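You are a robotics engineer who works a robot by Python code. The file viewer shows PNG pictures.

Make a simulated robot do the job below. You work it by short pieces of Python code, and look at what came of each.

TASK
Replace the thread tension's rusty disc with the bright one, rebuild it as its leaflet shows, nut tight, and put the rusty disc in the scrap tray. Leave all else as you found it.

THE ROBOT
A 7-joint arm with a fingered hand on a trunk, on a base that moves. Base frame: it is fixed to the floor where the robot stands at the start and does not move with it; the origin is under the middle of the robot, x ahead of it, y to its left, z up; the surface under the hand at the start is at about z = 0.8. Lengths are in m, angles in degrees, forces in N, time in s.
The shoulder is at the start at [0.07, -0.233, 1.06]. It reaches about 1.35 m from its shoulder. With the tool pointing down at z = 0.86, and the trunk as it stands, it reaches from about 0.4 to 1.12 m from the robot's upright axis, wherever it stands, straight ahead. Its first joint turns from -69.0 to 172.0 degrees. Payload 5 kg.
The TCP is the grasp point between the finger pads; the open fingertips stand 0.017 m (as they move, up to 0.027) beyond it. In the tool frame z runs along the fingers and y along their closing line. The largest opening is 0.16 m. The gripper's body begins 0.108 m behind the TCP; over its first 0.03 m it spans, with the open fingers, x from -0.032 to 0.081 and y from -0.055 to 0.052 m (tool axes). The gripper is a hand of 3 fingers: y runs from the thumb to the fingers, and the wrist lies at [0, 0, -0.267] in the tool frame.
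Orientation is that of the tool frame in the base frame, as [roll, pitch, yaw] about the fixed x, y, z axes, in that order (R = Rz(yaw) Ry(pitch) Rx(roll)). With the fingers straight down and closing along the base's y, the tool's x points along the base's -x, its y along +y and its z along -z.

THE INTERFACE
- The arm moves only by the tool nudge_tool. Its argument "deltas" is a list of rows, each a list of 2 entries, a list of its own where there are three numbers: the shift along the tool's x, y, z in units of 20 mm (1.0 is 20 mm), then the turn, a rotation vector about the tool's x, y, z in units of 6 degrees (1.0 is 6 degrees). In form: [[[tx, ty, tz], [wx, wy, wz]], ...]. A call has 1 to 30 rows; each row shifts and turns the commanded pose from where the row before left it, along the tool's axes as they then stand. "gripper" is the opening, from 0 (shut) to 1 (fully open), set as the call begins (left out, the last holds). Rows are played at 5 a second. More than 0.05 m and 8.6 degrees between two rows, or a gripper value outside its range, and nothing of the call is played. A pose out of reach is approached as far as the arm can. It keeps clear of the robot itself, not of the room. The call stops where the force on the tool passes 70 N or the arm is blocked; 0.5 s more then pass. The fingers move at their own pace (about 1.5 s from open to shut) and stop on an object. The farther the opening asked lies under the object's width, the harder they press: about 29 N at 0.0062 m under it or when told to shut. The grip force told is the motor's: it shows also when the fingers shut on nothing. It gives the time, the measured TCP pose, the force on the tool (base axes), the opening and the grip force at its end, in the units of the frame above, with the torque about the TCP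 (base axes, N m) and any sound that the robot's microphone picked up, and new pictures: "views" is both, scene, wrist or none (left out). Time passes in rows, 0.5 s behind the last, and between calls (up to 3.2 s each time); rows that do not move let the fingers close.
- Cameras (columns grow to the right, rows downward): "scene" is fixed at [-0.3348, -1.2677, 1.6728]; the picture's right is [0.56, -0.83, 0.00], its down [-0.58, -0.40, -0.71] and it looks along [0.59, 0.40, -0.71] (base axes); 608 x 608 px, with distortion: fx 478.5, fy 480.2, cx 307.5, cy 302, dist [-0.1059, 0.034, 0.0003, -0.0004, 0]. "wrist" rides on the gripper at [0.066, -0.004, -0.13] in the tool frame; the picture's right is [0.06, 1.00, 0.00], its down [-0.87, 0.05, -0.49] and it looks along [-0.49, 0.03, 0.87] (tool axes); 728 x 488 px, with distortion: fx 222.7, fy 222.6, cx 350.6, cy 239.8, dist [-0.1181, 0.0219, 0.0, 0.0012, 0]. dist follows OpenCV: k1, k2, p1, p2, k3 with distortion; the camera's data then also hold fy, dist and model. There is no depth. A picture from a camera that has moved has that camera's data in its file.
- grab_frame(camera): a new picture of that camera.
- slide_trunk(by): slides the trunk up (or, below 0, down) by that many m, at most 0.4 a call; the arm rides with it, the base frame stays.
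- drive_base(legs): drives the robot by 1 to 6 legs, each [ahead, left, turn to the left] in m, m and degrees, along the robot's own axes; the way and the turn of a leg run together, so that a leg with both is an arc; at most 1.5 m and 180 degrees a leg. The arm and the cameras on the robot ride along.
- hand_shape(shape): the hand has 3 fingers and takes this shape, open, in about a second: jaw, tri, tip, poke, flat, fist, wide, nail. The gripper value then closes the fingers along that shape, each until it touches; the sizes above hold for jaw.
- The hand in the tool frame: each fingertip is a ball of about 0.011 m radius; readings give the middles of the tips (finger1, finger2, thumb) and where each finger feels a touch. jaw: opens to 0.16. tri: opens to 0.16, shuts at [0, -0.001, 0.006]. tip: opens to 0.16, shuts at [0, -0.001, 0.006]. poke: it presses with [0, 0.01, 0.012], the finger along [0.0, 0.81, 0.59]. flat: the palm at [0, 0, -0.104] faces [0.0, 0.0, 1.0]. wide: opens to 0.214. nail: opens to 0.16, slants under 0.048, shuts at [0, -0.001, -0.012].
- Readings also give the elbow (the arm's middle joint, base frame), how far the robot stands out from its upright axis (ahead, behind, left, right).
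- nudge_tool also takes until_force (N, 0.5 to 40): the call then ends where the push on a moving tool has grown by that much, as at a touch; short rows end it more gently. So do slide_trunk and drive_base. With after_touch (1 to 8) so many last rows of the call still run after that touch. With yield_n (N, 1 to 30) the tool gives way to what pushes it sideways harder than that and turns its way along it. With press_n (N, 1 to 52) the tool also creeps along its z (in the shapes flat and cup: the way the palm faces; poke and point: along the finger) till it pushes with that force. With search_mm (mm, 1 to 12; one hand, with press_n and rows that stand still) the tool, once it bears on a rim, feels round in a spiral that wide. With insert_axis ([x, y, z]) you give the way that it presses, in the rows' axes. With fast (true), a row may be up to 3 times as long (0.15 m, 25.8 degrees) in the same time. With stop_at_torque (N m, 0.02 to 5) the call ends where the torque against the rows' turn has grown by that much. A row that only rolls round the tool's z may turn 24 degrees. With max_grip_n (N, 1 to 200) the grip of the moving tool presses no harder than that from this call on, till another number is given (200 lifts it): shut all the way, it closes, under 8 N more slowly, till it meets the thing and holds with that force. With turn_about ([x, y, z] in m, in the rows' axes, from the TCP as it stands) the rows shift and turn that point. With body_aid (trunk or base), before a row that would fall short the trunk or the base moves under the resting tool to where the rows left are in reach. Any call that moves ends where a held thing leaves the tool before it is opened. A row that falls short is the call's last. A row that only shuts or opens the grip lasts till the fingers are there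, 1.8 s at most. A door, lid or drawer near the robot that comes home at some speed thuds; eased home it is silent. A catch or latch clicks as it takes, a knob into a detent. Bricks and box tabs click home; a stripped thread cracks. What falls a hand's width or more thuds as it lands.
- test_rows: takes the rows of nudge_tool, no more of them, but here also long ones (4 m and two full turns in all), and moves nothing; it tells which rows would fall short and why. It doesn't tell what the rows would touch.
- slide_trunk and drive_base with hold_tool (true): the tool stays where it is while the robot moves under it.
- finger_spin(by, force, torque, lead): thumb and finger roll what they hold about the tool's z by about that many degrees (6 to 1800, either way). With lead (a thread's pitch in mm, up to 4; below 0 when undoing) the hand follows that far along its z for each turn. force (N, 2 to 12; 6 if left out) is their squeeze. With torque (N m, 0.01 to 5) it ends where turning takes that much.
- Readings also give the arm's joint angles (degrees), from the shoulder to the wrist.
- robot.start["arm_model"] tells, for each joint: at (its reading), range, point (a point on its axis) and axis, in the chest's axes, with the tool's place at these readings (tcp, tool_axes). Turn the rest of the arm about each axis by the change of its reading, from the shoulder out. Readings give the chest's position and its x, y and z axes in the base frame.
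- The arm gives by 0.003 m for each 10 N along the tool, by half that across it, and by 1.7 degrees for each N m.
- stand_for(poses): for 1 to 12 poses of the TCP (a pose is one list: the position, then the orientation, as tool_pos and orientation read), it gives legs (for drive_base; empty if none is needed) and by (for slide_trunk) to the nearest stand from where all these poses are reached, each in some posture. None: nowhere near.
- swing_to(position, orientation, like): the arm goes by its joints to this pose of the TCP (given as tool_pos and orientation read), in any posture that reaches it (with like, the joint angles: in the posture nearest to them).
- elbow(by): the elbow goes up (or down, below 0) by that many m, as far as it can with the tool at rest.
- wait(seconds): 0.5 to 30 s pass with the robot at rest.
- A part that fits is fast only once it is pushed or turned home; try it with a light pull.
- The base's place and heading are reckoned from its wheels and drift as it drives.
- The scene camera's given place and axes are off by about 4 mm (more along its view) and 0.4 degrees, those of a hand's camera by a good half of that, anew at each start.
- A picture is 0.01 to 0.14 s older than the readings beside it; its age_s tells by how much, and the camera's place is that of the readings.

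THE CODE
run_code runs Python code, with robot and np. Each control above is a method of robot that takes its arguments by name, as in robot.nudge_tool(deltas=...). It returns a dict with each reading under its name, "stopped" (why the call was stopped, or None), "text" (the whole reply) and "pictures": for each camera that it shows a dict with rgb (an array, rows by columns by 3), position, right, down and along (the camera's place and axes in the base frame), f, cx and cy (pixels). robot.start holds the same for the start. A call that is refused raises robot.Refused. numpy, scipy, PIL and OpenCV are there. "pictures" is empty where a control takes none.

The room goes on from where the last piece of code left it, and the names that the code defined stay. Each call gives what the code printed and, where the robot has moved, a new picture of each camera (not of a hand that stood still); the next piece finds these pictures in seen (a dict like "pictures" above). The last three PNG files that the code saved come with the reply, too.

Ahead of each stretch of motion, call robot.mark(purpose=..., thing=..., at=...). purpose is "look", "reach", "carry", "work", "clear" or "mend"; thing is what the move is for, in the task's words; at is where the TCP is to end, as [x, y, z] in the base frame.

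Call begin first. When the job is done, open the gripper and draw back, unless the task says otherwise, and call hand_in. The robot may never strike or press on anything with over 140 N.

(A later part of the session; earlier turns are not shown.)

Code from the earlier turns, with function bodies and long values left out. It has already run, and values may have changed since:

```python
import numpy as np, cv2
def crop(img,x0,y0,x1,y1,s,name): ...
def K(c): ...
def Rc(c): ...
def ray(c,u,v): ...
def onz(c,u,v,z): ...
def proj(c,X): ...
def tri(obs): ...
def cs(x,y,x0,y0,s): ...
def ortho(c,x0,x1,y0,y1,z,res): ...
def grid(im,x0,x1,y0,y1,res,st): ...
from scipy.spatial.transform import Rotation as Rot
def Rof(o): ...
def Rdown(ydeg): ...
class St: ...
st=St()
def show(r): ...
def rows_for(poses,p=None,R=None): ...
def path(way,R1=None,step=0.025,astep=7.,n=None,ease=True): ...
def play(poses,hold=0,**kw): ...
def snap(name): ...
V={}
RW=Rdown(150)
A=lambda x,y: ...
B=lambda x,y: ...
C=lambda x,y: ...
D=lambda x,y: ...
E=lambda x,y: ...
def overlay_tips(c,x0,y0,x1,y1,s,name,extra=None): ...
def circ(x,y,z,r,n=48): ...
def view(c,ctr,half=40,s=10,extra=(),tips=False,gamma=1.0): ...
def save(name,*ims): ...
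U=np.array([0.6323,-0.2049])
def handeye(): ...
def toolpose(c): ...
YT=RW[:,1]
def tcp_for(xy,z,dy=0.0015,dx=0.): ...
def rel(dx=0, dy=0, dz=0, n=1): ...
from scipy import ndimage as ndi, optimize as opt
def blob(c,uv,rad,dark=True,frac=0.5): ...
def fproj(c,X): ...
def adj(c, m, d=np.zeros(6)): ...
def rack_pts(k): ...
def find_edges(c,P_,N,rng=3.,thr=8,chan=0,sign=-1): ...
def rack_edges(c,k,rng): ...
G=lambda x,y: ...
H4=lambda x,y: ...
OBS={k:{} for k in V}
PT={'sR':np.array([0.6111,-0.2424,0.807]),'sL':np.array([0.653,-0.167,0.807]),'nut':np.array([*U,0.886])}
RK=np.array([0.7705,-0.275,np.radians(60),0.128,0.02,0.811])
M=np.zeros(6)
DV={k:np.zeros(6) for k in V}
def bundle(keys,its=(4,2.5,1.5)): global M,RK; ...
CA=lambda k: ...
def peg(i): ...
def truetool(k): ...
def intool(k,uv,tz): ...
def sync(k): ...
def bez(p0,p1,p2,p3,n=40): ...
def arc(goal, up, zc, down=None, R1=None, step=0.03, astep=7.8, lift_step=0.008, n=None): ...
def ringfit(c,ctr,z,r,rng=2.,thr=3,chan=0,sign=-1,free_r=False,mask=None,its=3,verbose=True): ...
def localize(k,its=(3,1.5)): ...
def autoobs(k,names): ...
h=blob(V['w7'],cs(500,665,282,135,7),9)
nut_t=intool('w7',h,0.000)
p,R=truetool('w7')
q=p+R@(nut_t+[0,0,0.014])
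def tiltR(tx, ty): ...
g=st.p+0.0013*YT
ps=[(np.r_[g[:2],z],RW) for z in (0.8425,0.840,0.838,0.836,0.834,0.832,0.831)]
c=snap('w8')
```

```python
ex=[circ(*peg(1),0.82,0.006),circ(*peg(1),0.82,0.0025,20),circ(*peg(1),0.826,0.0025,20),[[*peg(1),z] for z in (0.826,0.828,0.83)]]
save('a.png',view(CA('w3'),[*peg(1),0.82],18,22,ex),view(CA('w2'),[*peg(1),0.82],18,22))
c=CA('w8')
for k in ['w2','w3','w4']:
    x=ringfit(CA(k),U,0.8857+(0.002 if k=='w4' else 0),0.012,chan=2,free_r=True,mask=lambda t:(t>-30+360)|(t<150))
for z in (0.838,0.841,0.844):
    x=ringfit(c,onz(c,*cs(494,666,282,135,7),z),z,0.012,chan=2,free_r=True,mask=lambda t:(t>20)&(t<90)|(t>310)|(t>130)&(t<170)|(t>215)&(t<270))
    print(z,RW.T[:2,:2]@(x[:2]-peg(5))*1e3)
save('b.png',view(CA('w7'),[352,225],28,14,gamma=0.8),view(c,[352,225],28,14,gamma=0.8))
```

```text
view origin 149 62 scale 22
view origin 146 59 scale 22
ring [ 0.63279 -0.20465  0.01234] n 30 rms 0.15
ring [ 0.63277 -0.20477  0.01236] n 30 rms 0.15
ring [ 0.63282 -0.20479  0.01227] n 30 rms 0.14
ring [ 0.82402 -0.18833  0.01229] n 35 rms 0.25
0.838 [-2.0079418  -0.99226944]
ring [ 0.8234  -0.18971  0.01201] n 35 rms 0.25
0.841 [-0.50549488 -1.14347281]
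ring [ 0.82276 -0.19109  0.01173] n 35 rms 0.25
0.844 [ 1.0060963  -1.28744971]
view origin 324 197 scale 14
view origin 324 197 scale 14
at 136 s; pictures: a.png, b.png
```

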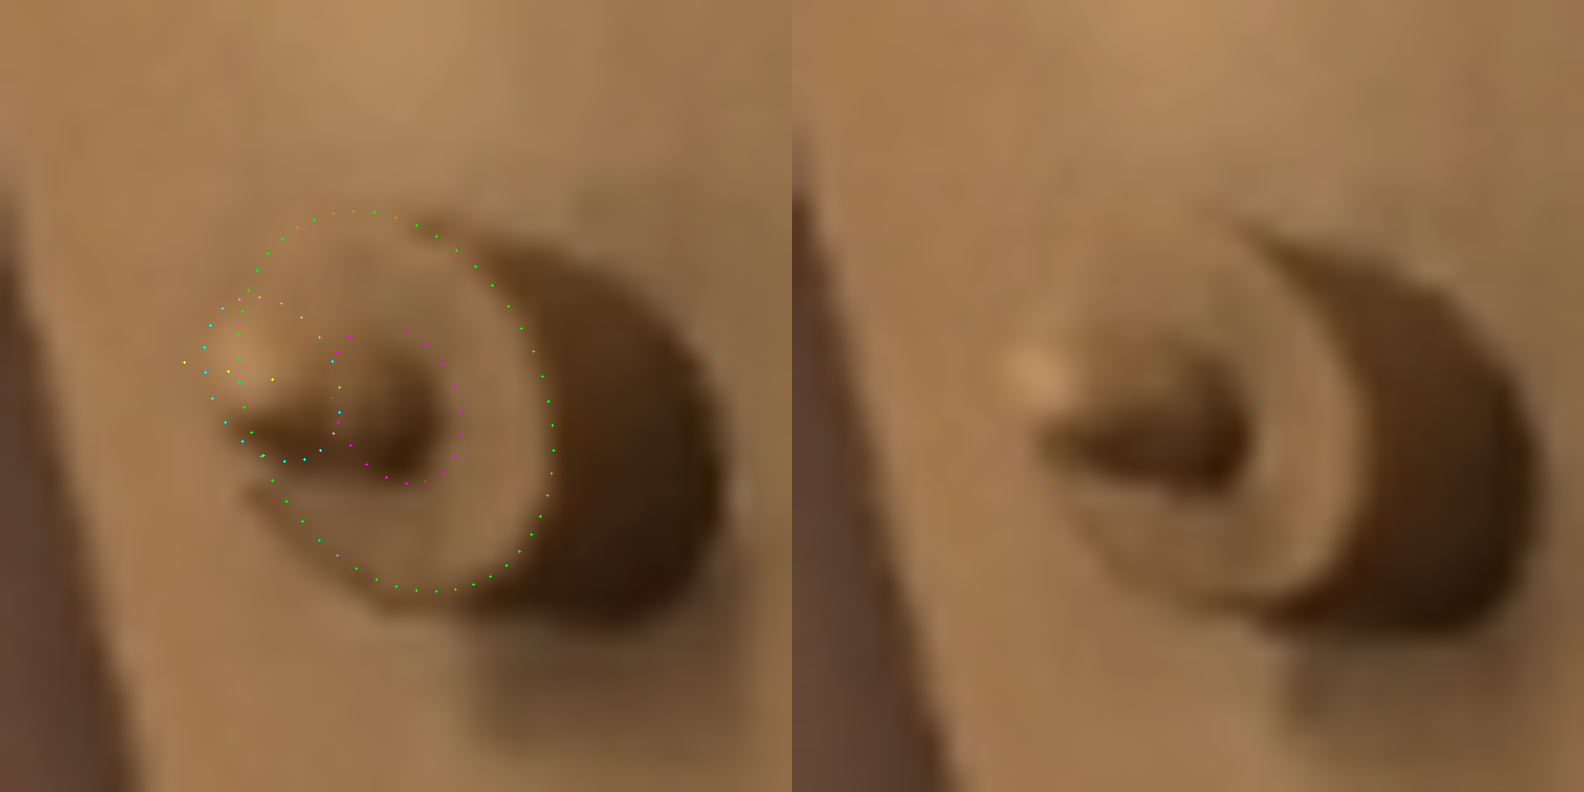

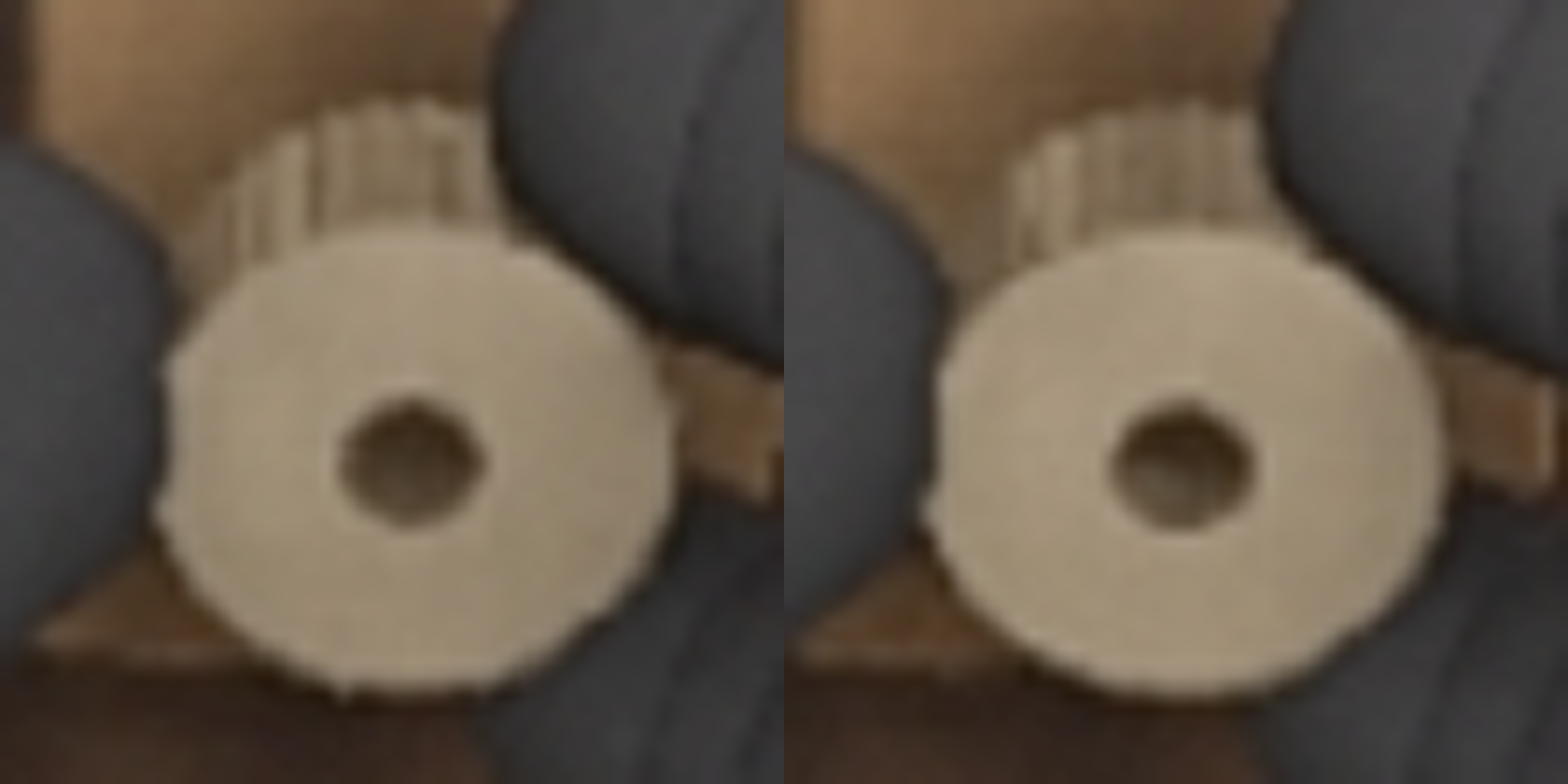

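```python
robot.mark(purpose='clear',thing='the nut on its peg',at=list(st.p))
r=play([],hold=3,gripper=0.165)
c=snap('w9');DV['w9']=np.zeros(6);autoobs('w9',['sL','p3sh','p4sh']);localize('w9')
save('a.png',view(CA('w9'),[352,215],45,10,[circ(*peg(5),0.8355,0.0123),circ(*peg(5),0.82,0.0123)]))
```

```text
{'stopped': None, 'clock': 137.3, 'tool_pos': [0.8231, -0.1899, 0.8407], 'orientation': [179.6, 0.0, -120.0], 'ft_force': [-0.7, 0.3, -0.4], 'wrist_torque': [0.0, 0.0, 0.01], 'finger_gap': 0.0268, 'gripper_force': 0.1, 'fingertips': [[0.0148, 0.0245, 0.0055], [-0.0154, 0.0241, 0.0064], [0.0, -0.025, 0.0049]]}
    mean force: [0.14, -0.13, 0.42]
    joint angles: [119.9, 29.9, -120.0, 94.4, -74.2, 24.5, 1.1]
    joints allow a turn about the tool's z of: [170.0, -180.0]
   cmd [ 0.8232 -0.19    0.841 ] err mm [-0.1  0.1 -0.3]
sL [ 0.97 -2.11]
ring [ 0.77038 -0.27696  0.00588] n 60 rms 0.17
p3sh [ 0.4  -3.46]
ring [ 0.79596 -0.23395  0.00587] n 60 rms 0.33
p4sh [ 0.3  -2.59]
w9 edges 42 cost 10.8 dv [ 0.81  1.38 -0.15] tool [ 0.8231 -0.1902  0.8401] tilt xy deg [-0.36  0.05]
view origin 307 170 scale 10
at 137 s; pictures: scene, wrist, a.png
```

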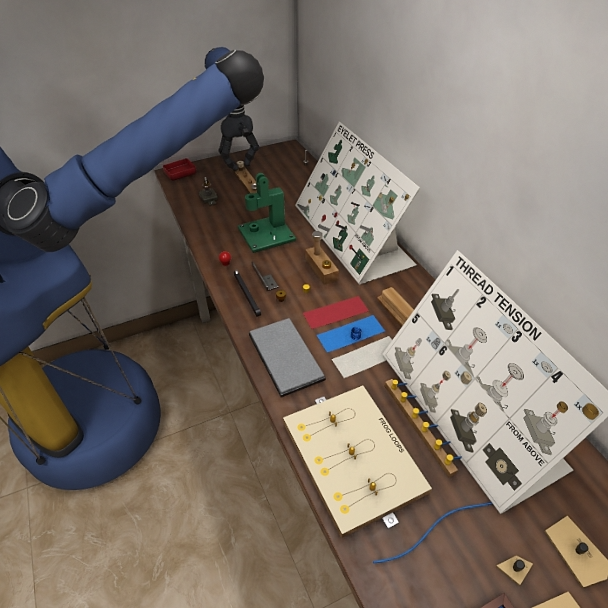

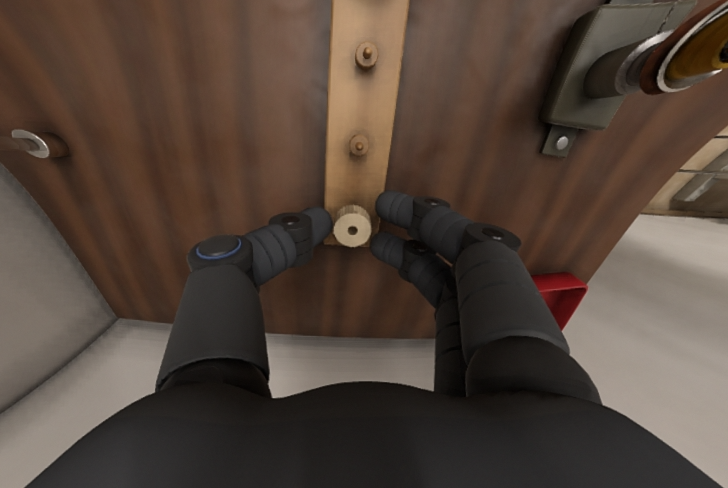

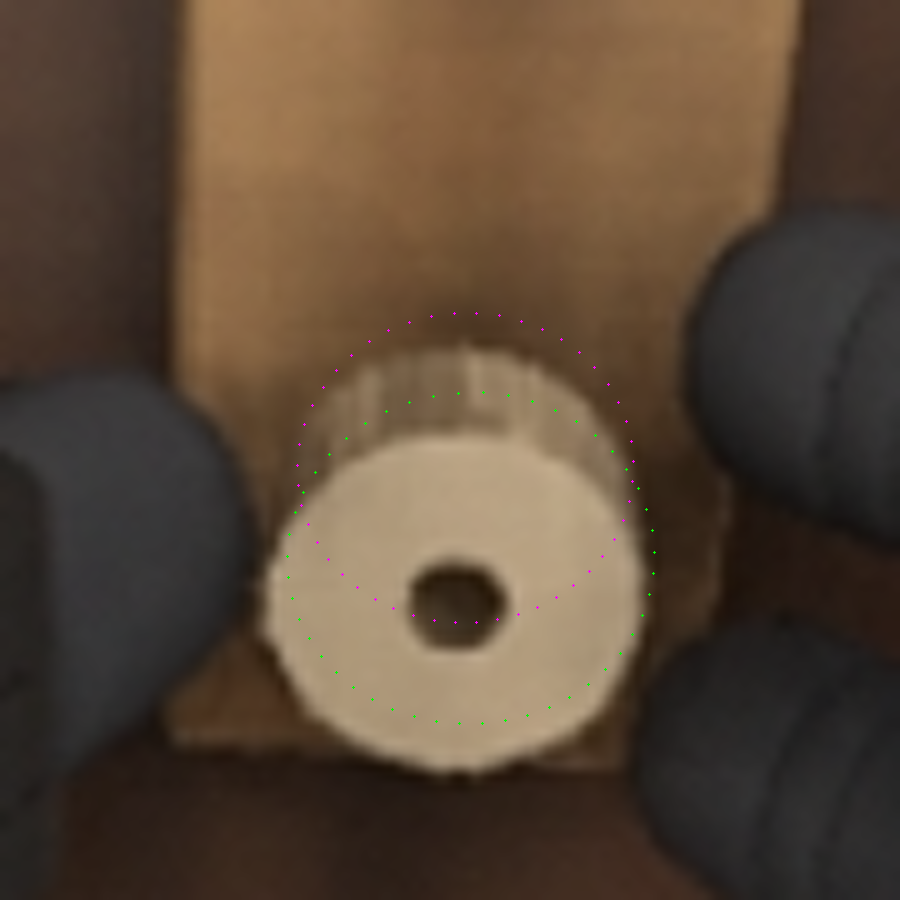

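```python
def multiring(keys,x0,rng=2.,thr=3,chan=2,sign=-1,mask=None,fix=()):
    x=np.array(x0,float);th0=np.linspace(0,2*np.pi,60,endpoint=False)
    for it in range(3):
        O=[]
        for k in keys:
            th=th0 if mask is None else th0[mask(k,np.degrees(th0))]
            N=np.stack([np.cos(th),np.sin(th),0*th],1);c=CA(k)
            o=find_edges(c,x[:3]+x[3]*N,N,rng if it==0 else 1.3,thr,chan,sign)
            if o:O.append((c,N[[e[0] for e in o]],np.array([e[1] for e in o]),np.array([e[2] for e in o])))
        f=lambda y:np.concatenate([np.sum((fproj(c,y[:3]+y[3]*N)-uv)*n,1) for c,N,uv,n in O]+[[(y[i]-x0[i])*1e5 for i in fix]])
        s=opt.least_squares(f,x,loss='soft_l1',f_scale=0.3,x_scale=1e-3);x=s.x
    print('ring',np.round(x,5),'n',len(s.fun),'rms',np.round(np.sqrt(np.mean(s.fun**2)),2));return x
for z in (0.818,0.821,0.824): dsp=multiring(['w0','w1','w2','w3','w4','w5'],[*peg(2),z,0.015],rng=3)
ex=[circ(*dsp),circ(dsp[0],dsp[1],0.821,0.011),circ(dsp[0],dsp[1],0.821,0.0034,20)]
save('a.png',view(CA('w3'),dsp[:3],22,12,ex),view(CA('w5'),dsp[:3],22,12,ex),view(CA('w0'),dsp[:3],22,12,ex))
save('b.png',view(CA('w3'),dsp[:3],22,12),view(CA('w5'),dsp[:3],22,12),view(CA('w2'),dsp[:3],22,12))
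U=PT['nut'][:2].copy()
ex=[circ(*U,0.8415,0.015),circ(*U,0.847,0.015),circ(*U,0.855,0.011),circ(*U,0.832,0.011),circ(*U,0.812,0.011),[[*U,z] for z in np.arange(0.84,0.881,0.005)]]
save('c.png',view(CA('w6'),[650,60],80,9,ex))
```

```text
ring [ 0.74721 -0.31878  0.82085  0.01423] n 261 rms 0.5
ring [ 0.74553 -0.31856  0.82413  0.01482] n 311 rms 0.32
ring [ 0.74556 -0.31859  0.82408  0.01483] n 313 rms 0.33
view origin 155 123 scale 12
view origin 478 198 scale 12
view origin 269 146 scale 12
view origin 155 123 scale 12
view origin 478 198 scale 12
view origin 153 121 scale 12
view origin 570 -20 scale 9
at 137 s; pictures: a.png, b.png, c.png
```

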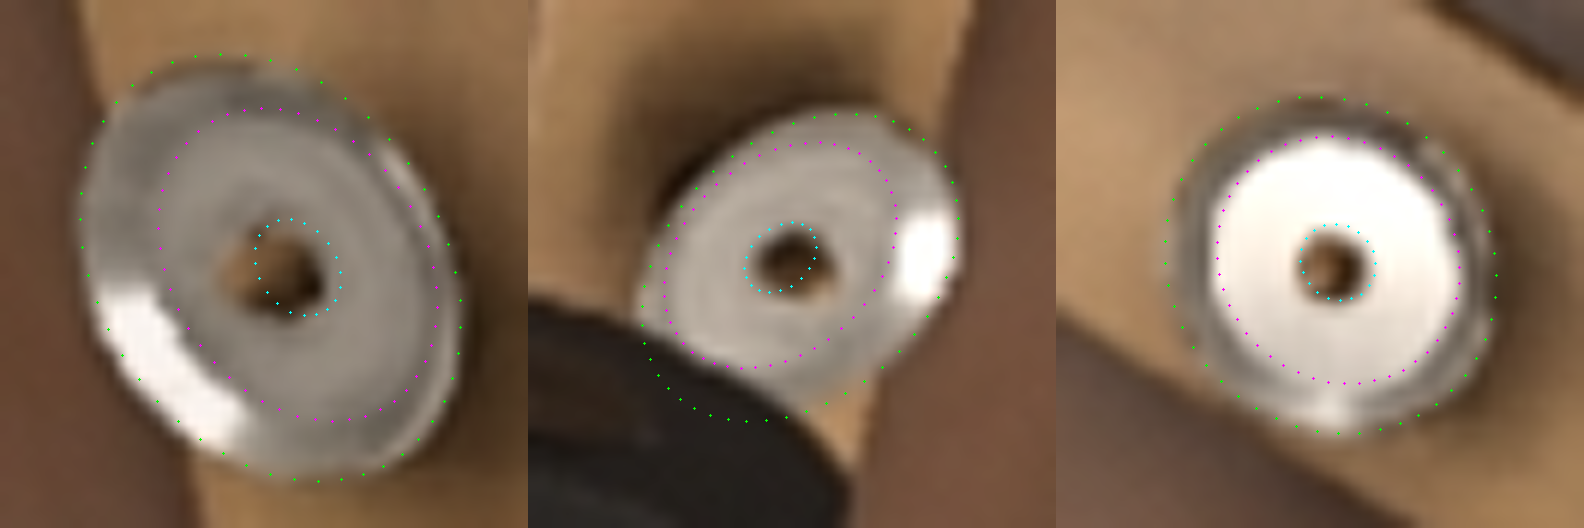

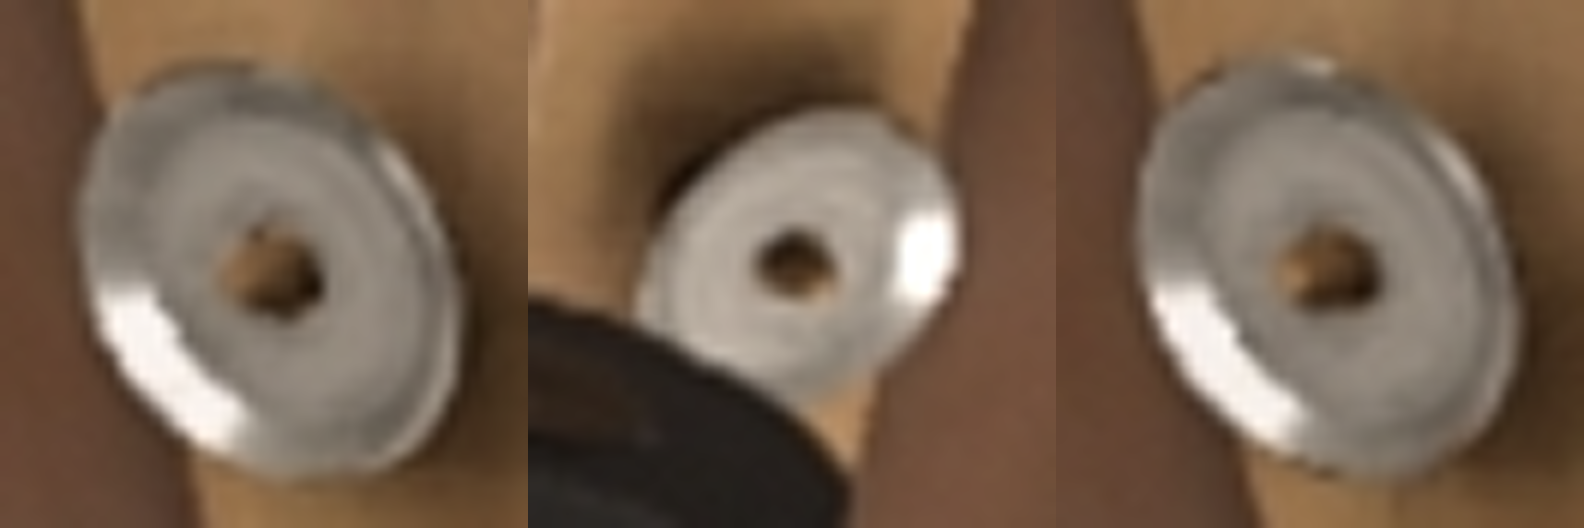

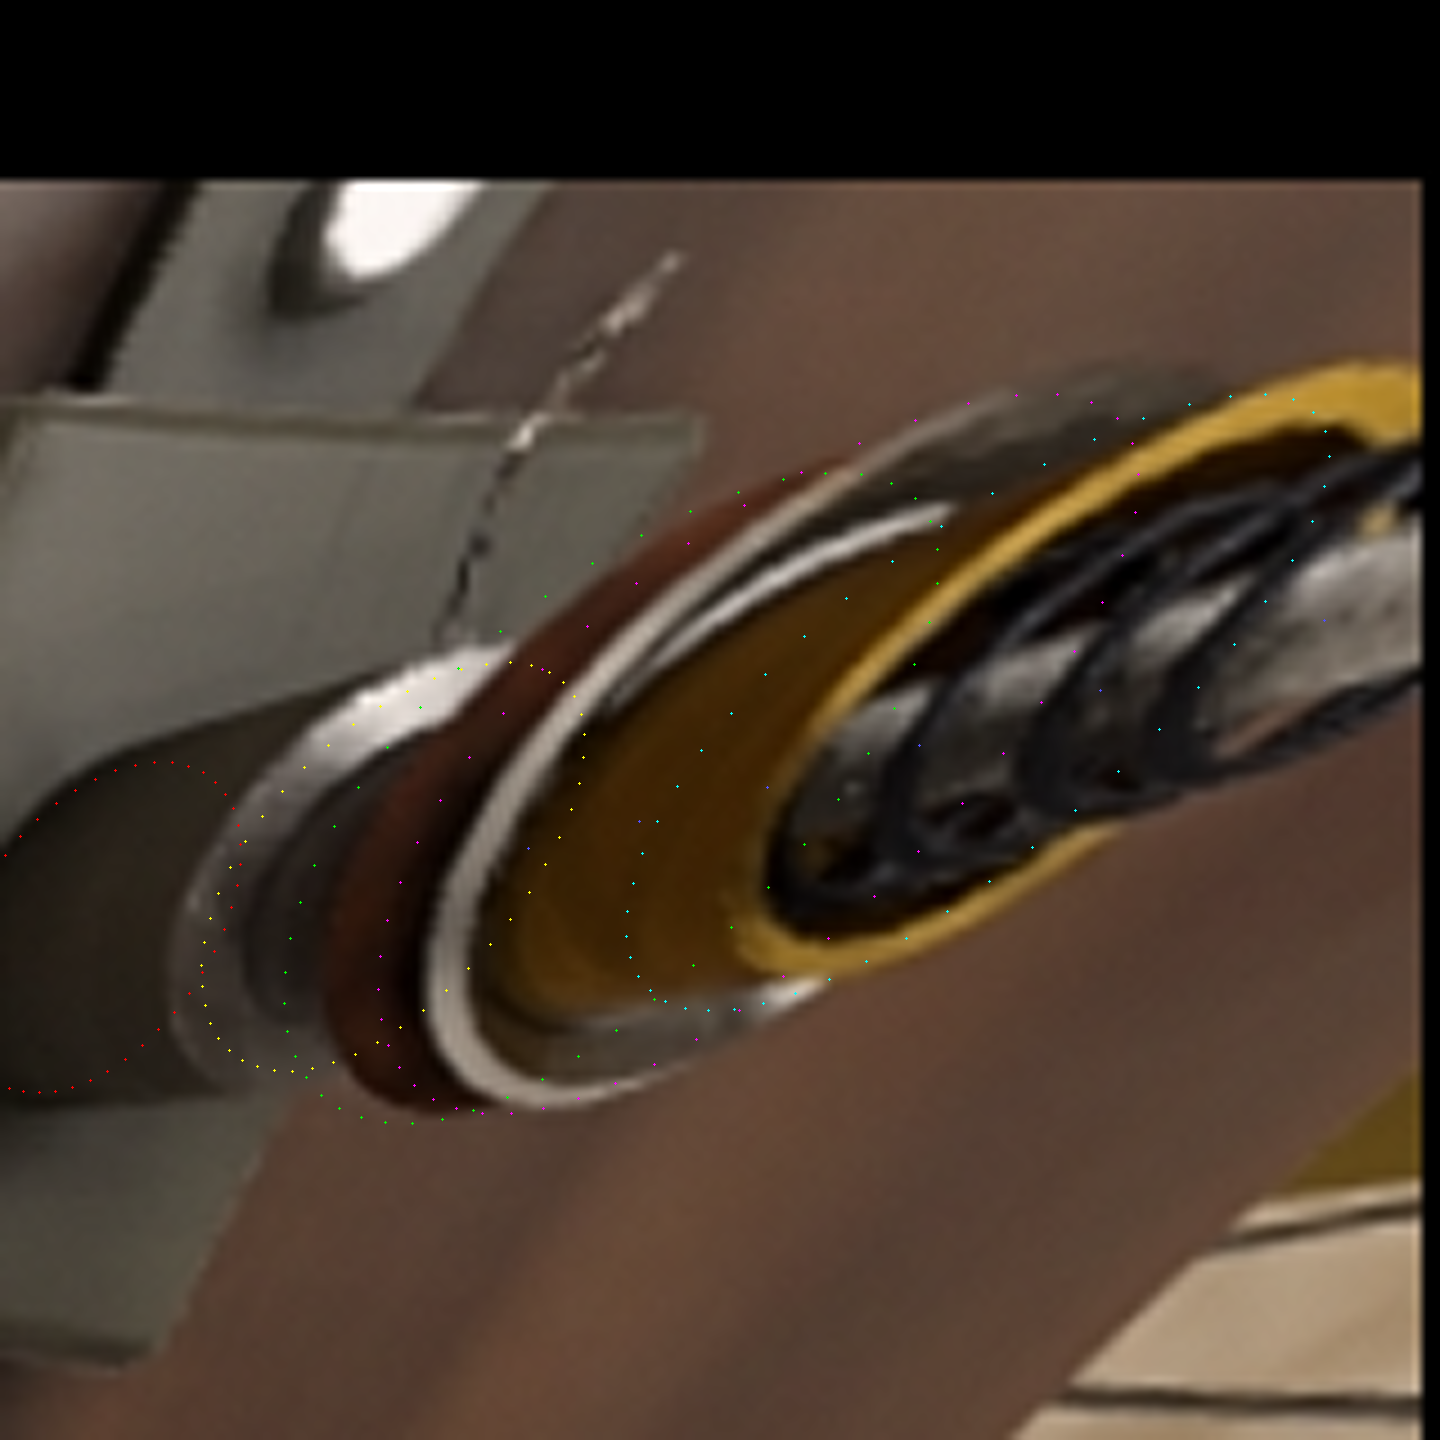

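```python
st.p=truetool('w9')[0];st.R=tiltR(-0.15,0)@RW
goal=tcp_for(U,0.903,dy=0.002,dx=-0.0007)
ps=arc(goal,0.022,0.915,0.915,RW,lift_step=0.011)
robot.mark(purpose='reach',thing='the spring and its brass cup',at=list(goal-[0,0,0.035]))
r=play(ps,gripper=0.22)
c=snap('w10');DV['w10']=np.zeros(6);autoobs('w10',['sR']);localize('w10')
save('a.png',view(CA('w10'),[*U,0.86],32,16,gamma=0.75))
save('b.png',view(CA('w10'),[*U,0.86],32,16,[circ(*U,0.8505,0.015),circ(*U,0.860,0.011),[[*U,z] for z in np.arange(0.86,0.891,0.005)]],gamma=0.75))
save('c.png',view(seen['scene'],[*U,0.85],22,22,gamma=0.7))
```

```text
{'stopped': None, 'clock': 140.0, 'tool_pos': [0.6319, -0.2048, 0.9005], 'orientation': [180.0, 0.1, -120.0], 'ft_force': [0.4, -0.3, 1.3], 'wrist_torque': [0.02, 0.02, -0.02], 'finger_gap': 0.0354, 'gripper_force': 0.1, 'fingertips': [[0.0155, 0.0284, 0.006], [-0.0155, 0.0282, 0.0055], [-0.0004, -0.0295, 0.0052]]}
    joint angles: [134.7, 39.4, -121.9, 122.3, -71.2, 27.2, 17.9]
    joints allow a turn about the tool's z of: [150.0, -190.0]
   cmd [ 0.6342 -0.2063  0.903 ] err mm [-2.3  1.5 -2.5]
sR [ 0.39 -0.63]
w10 edges 65 cost 2.9 dv [0.48 0.29 0.15] tool [ 0.6328 -0.2054  0.9008] tilt xy deg [-0.04  0.1 ]
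view origin 320 175 scale 16
view origin 320 175 scale 16
view origin 184 158 scale 22
at 140 s; pictures: scene, wrist, a.png, b.png, c.png
```

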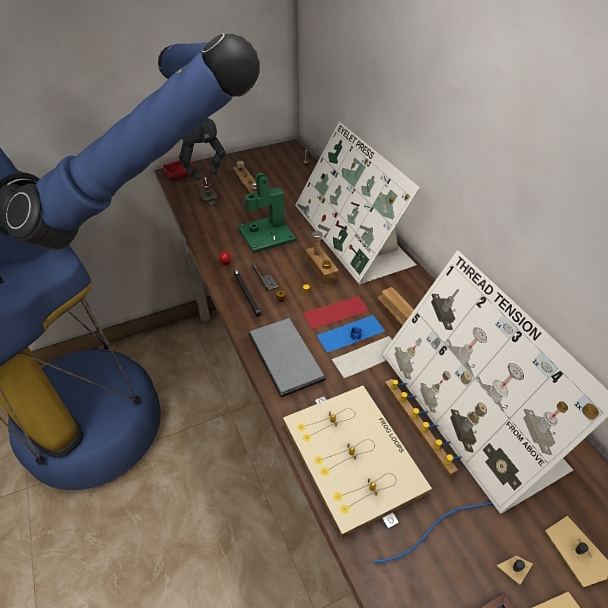

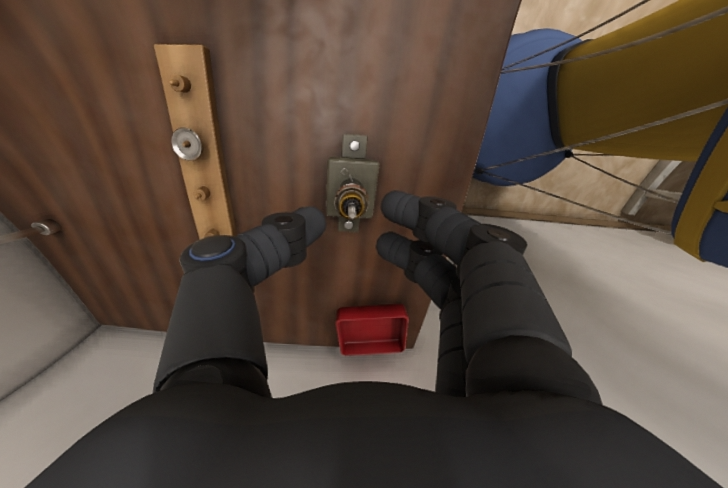

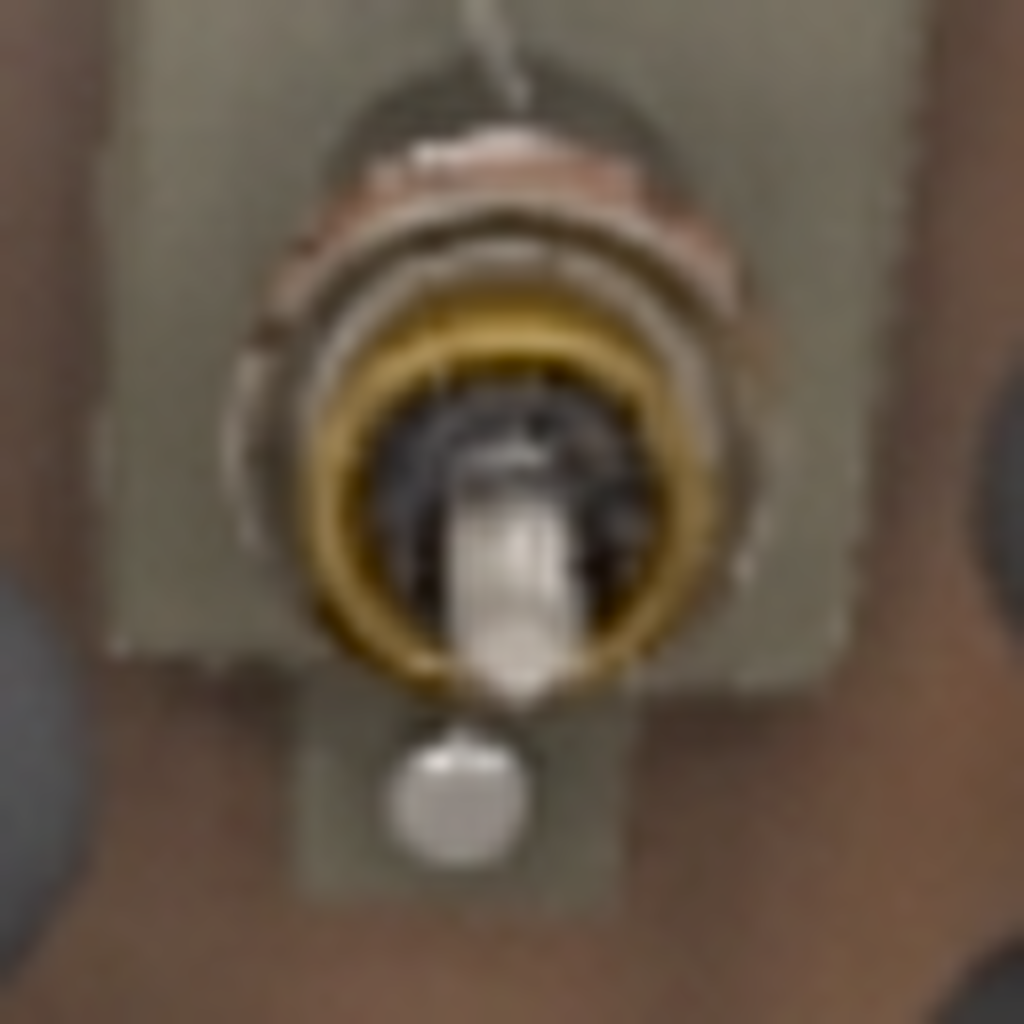

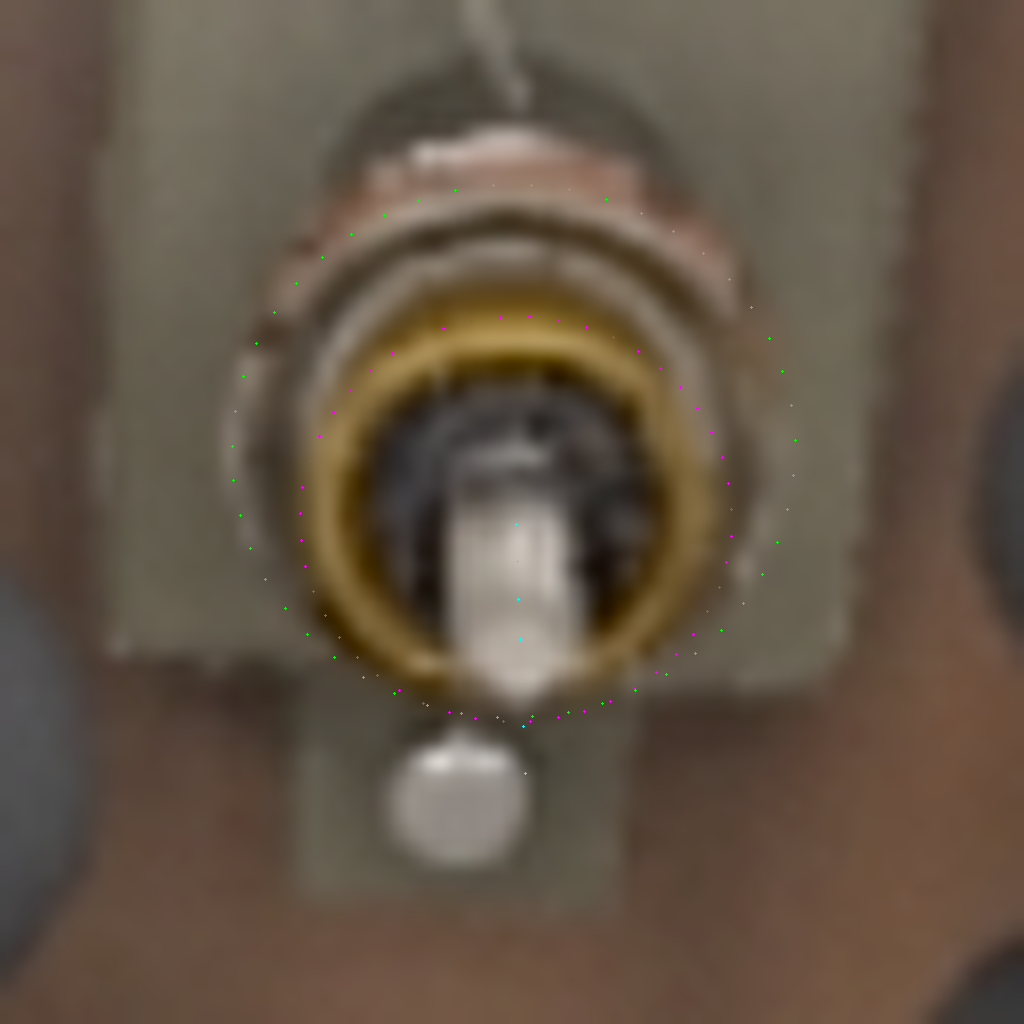

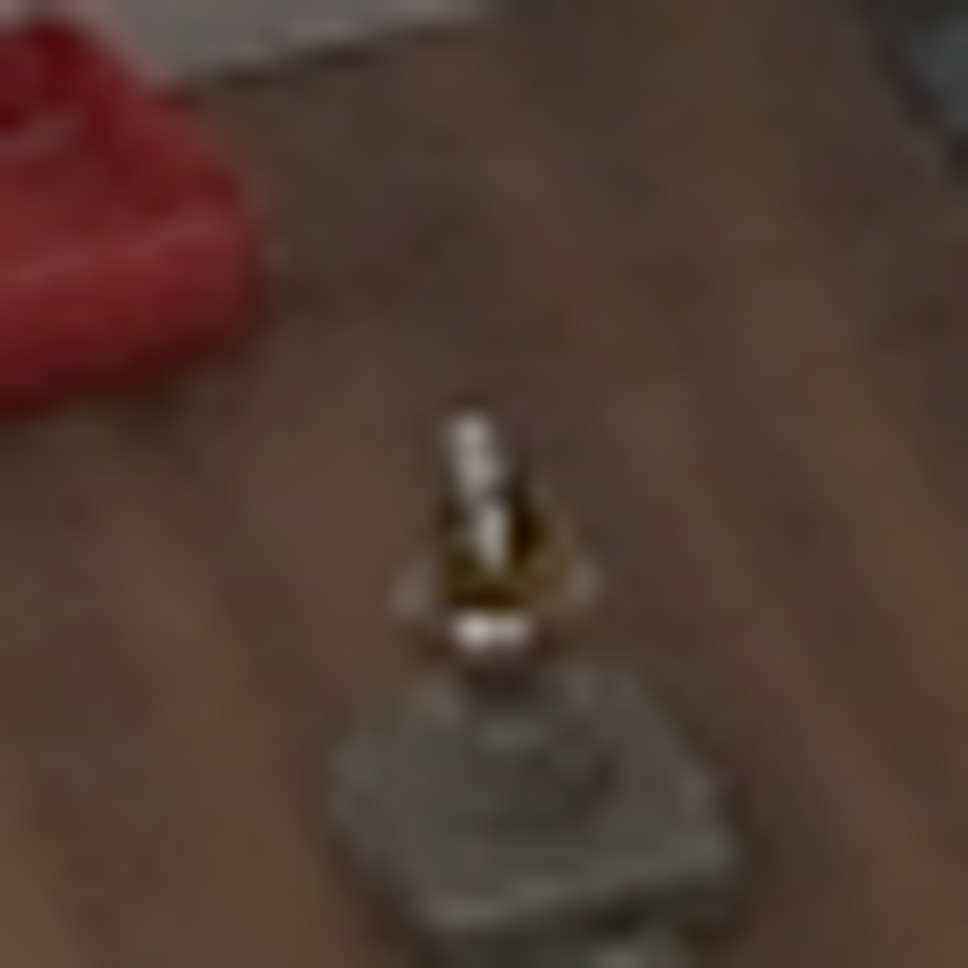

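```python
OBS['w10']['sL']=blob(V['w10'],cs(459,803,320,175,16),6.3);localize('w10')
T0,RC0=handeye()
def camtool(m,k=None):
    c=dict(V['w0']);c['position']=T0;c['right'],c['down'],c['along']=RC0.T;return adj(c,m)
def sph(c,X,r,ang):
    d=X-c['position'];L=np.linalg.norm(d);d=d/L
    a=c['right']-d*(d@c['right']);a/=np.linalg.norm(a);b=np.cross(d,a)
    N=np.outer(np.cos(ang),a)+np.outer(np.sin(ang),b);rr=r/np.sqrt(1-(r/L)**2)
    return X+rr*N,N
ARC={0:np.radians(np.linspace(150,265,12)),1:np.radians(np.linspace(140,255,12)),2:np.radians(np.linspace(-80,25,12))}
TE=[]
ct=camtool(M)
for k in ['w0','w0b','w1','w2','w3','w4','w9','w10']:
    img=V[k]['rgb'].astype(float);g=(img[...,0]-img[...,2])/(img.sum(2)+20)*300
    for j in range(3):
        P_,N=sph(ct,V[k]['tips'][j],0.011,ARC[j]);uv=fproj(ct,P_);n=fproj(ct,P_+1e-4*N)-uv;n/=np.linalg.norm(n,axis=1)[:,None]
        s=np.arange(-5,5.01,.1);ii=[];o=[]
        for i in range(len(uv)):
            q=uv[i]+np.outer(s,n[i]);I=ndi.map_coordinates(ndi.gaussian_filter(g,0.5),[q[:,1],q[:,0]],order=1)
            d=ndi.gaussian_filter1d(I,6,order=1,mode='nearest')*10;m=d.argmax()
            if d[m]>6 and 5<m<95: ii.append(i);o.append(uv[i]+s[m]*n[i])
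        if len(ii)>5: TE.append((k,j,np.array(ii),np.array(o),n[ii]))
def res(x):
    m=M+x[:6];c=camtool(m);r=[x[:2]/0.002,x[2:3]/0.002,x[3:6]/np.radians(0.1),(x[6:8]-0.011)/0.001]
    for t,(k,j,ii,o,n) in enumerate(TE):
        e=x[8+3*t:11+3*t];P_,_=sph(c,V[k]['tips'][j]+e,x[7] if j==2 else x[6],ARC[j][ii])
        r+=[np.sum((fproj(c,P_)-o)*n,1)/0.4,e/0.0005]
    return np.concatenate(r)
s=opt.least_squares(res,np.r_[np.zeros(6),0.011,0.011,np.zeros(3*len(TE))],loss='soft_l1',x_scale=1e-3)
cov=np.linalg.inv(s.jac.T@s.jac)
print(len(TE),s.cost,'extra shift in tool axes mm',np.round(RC0@s.x[:3]*1e3,2),'sd',np.round(np.sqrt(np.diag(RC0@cov[:3,:3]@RC0.T))*1e3,2),np.round(np.degrees(s.x[3:6]),2),'radii',s.x[6:8])
c=camtool(M+s.x[:6]);c['rgb']=V['w10']['rgb']
save('a.png',view(c,[352,225],65,9,[sph(c,V['w10']['tips'][j],s.x[7] if j==2 else s.x[6],np.linspace(0,6.28,50))[0] for j in range(3)],gamma=0.6))
cup=multiring(['w10','w6'],[*U,0.859,0.0105],chan=0,rng=2,mask=lambda k,t:(t>=0))
print(ringfit(CA('w10'),U,0.859,0.009,chan=0,sign=1,free_r=True))
```

```text
w10 edges 65 cost 2.9 dv [0.45 0.31 0.23] tool [ 0.6327 -0.2053  0.9009] tilt xy deg [-0.04  0.11]
24 65.10019726975283 extra shift in tool axes mm [-0.45  0.39  0.12] sd [0.31 0.33 0.43] [ 0.01  0.   -0.06] radii [0.00955669 0.01157388]
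view origin 287 160 scale 9
ring [ 0.63303 -0.20482  0.85826  0.01025] n 95 rms 0.3
ring [ 0.63298 -0.2052   0.00834] n 57 rms 0.27
[ 0.63298231 -0.20520309  0.0083427 ]
at 140 s; pictures: a.png
```

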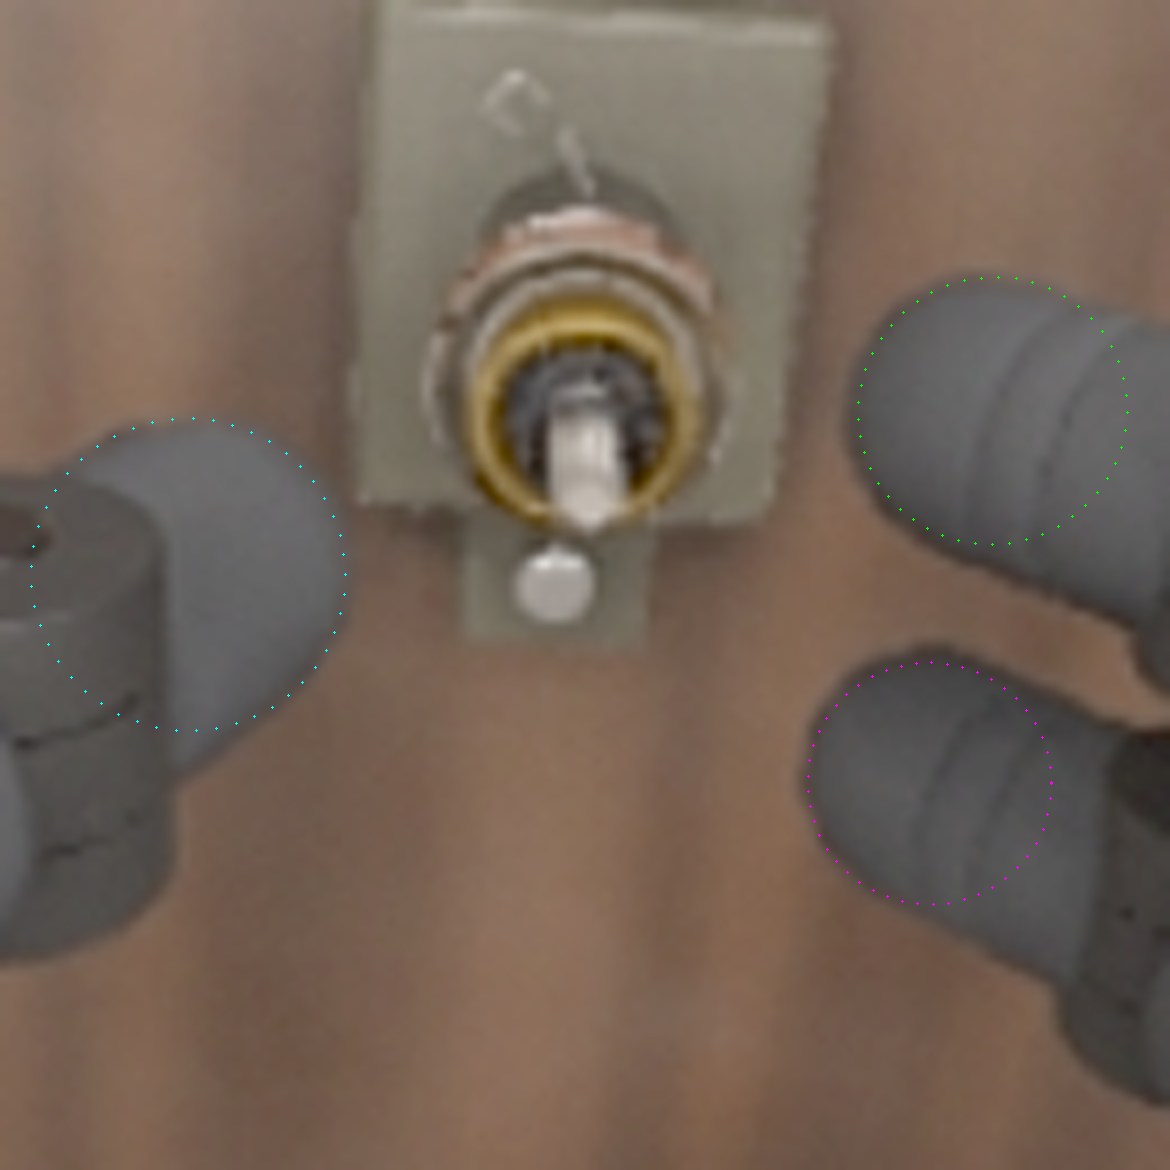

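```python
T0,RC0=handeye()
def toolpose(c):
    R=Rot.from_matrix(Rc(c)@RC0.T).as_matrix();return c['position']-R@T0,R
def look(k,names,its=(3,1.5)):
    snap(k);DV[k]=np.zeros(6);autoobs(k,names);localize(k,its);return CA(k)
st.p=truetool('w10')[0]
g=tcp_for(U,0.8665,dy=0.003,dx=-0.0005)
r=play(path([g],step=0.011),gripper=0.17)
c=look('w11',['sR'])
p,R=truetool('w11');print('stud in tool mm',R.T@(np.r_[U,0.8585]-p)*1e3)
save('a.png',view(c,[352,220],50,10,[circ(*U,0.8505,0.015),circ(*U,0.8585,0.0104)],gamma=0.75))
```

```text
{'stopped': None, 'clock': 141.2, 'tool_pos': [0.6357, -0.2082, 0.8675], 'orientation': [179.9, 0.0, -120.0], 'ft_force': [-0.2, -0.1, -0.7], 'wrist_torque': [0.01, -0.01, 0.0], 'finger_gap': 0.0263, 'gripper_force': 0.1, 'fingertips': [[0.015, 0.0216, 0.0045], [-0.0154, 0.0213, 0.005], [0.0004, -0.0193, 0.0033]]}
    joint angles: [131.8, 39.6, -122.4, 122.7, -70.2, 24.2, 18.2]
    joints allow a turn about the tool's z of: [150.0, -190.0]
   cmd [ 0.6352 -0.2066  0.8665] err mm [ 0.5 -1.6  1. ]
sR [ 0.52 -0.49]
w11 edges 64 cost 3.8 dv [ 0.51  0.17 -0.46] tool [ 0.636  -0.2071  0.868 ] tilt xy deg [-0.14  0.1 ]
stud in tool mm [-0.47831697  3.92358728  9.48889815]
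view origin 302 170 scale 10
at 141 s; pictures: scene, wrist, a.png
```

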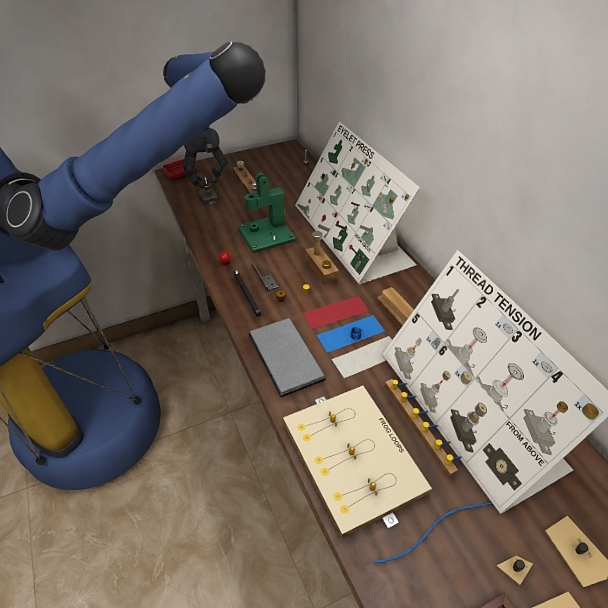

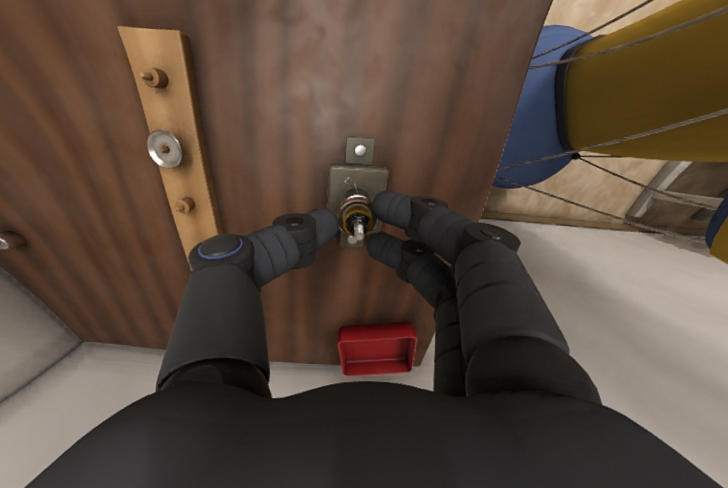

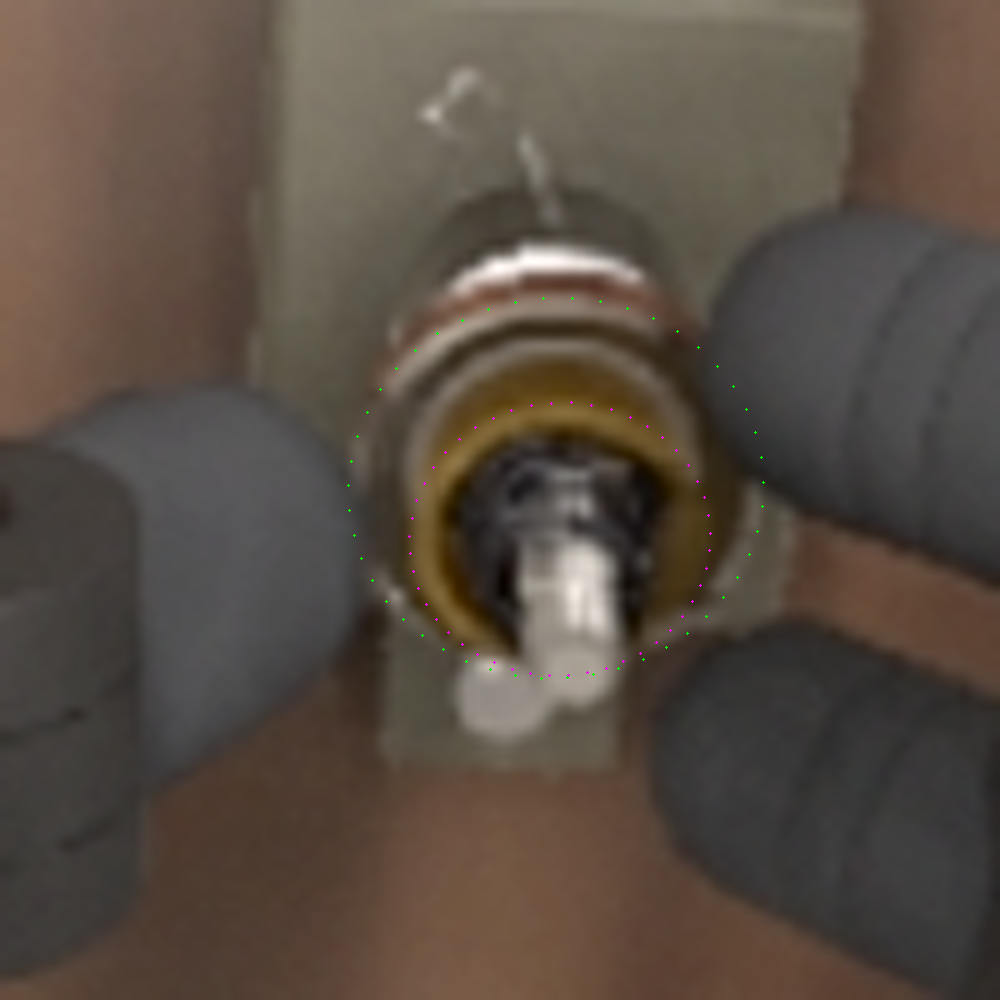

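```python
r=play(rel(0,0.0007,0.0018),hold=2)
r=play([],hold=1,gripper=0.0,max_grip_n=5)
c=look('w12',['sR'])
p,R=truetool('w12');print('stud in tool mm',R.T@(np.r_[U,0.8585]-p)*1e3)
save('a.png',view(c,[352,220],50,10,[circ(*U,0.8505,0.015),circ(*U,0.8585,0.0104)],gamma=0.75))
```

```text
{'stopped': None, 'clock': 141.9, 'tool_pos': [0.6353, -0.2067, 0.8664], 'orientation': [179.9, 0.0, -120.0], 'ft_force': [0.5, 0.6, 0.5], 'wrist_torque': [-0.01, -0.02, 0.0], 'finger_gap': 0.0273, 'gripper_force': 0.1, 'fingertips': [[0.0151, 0.0244, 0.0062], [-0.0147, 0.0243, 0.0054], [0.0003, -0.0248, 0.0049]]}
    mean force: [0.4, -0.16, 0.15]
    joint angles: [131.7, 39.6, -122.3, 122.9, -70.1, 24.0, 18.4]
    joints allow a turn about the tool's z of: [150.0, -190.0]
   cmd [ 0.6346 -0.2063  0.8647] err mm [ 0.7 -0.4  1.7]
{'stopped': None, 'clock': 143.2, 'tool_pos': [0.6354, -0.2067, 0.8662], 'orientation': [179.9, 0.0, -120.0], 'ft_force': [-0.2, 0.3, 0.9], 'wrist_torque': [-0.01, -0.01, -0.01], 'finger_gap': 0.0087, 'gripper_force': 3.7, 'fingertips': [[0.0152, 0.0135, 0.007], [-0.0148, 0.0159, 0.0056], [0.0001, -0.017, 0.0048]]}
    mean force: [0.04, -0.24, 0.24]
    touch: [[0.0083, 0.0078, 0.0076], [-0.0093, 0.0088, 0.0083], [-0.0012, -0.0071, 0.0089]]
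    joint angles: [131.6, 39.6, -122.3, 122.8, -70.1, 24.0, 18.4]
    joints allow a turn about the tool's z of: [150.0, -190.0]
   cmd [ 0.6346 -0.2063  0.8647] err mm [ 0.8 -0.4  1.5]
sR [-0.84 -0.53]
w12 edges 69 cost 3.7 dv [-0.36  0.39  0.66] tool [ 0.635  -0.2063  0.8667] tilt xy deg [-0.12  0.11]
stud in tool mm [-0.34543367  2.63584084  8.22181164]
view origin 302 170 scale 10
at 143 s; pictures: scene, wrist, a.png
```

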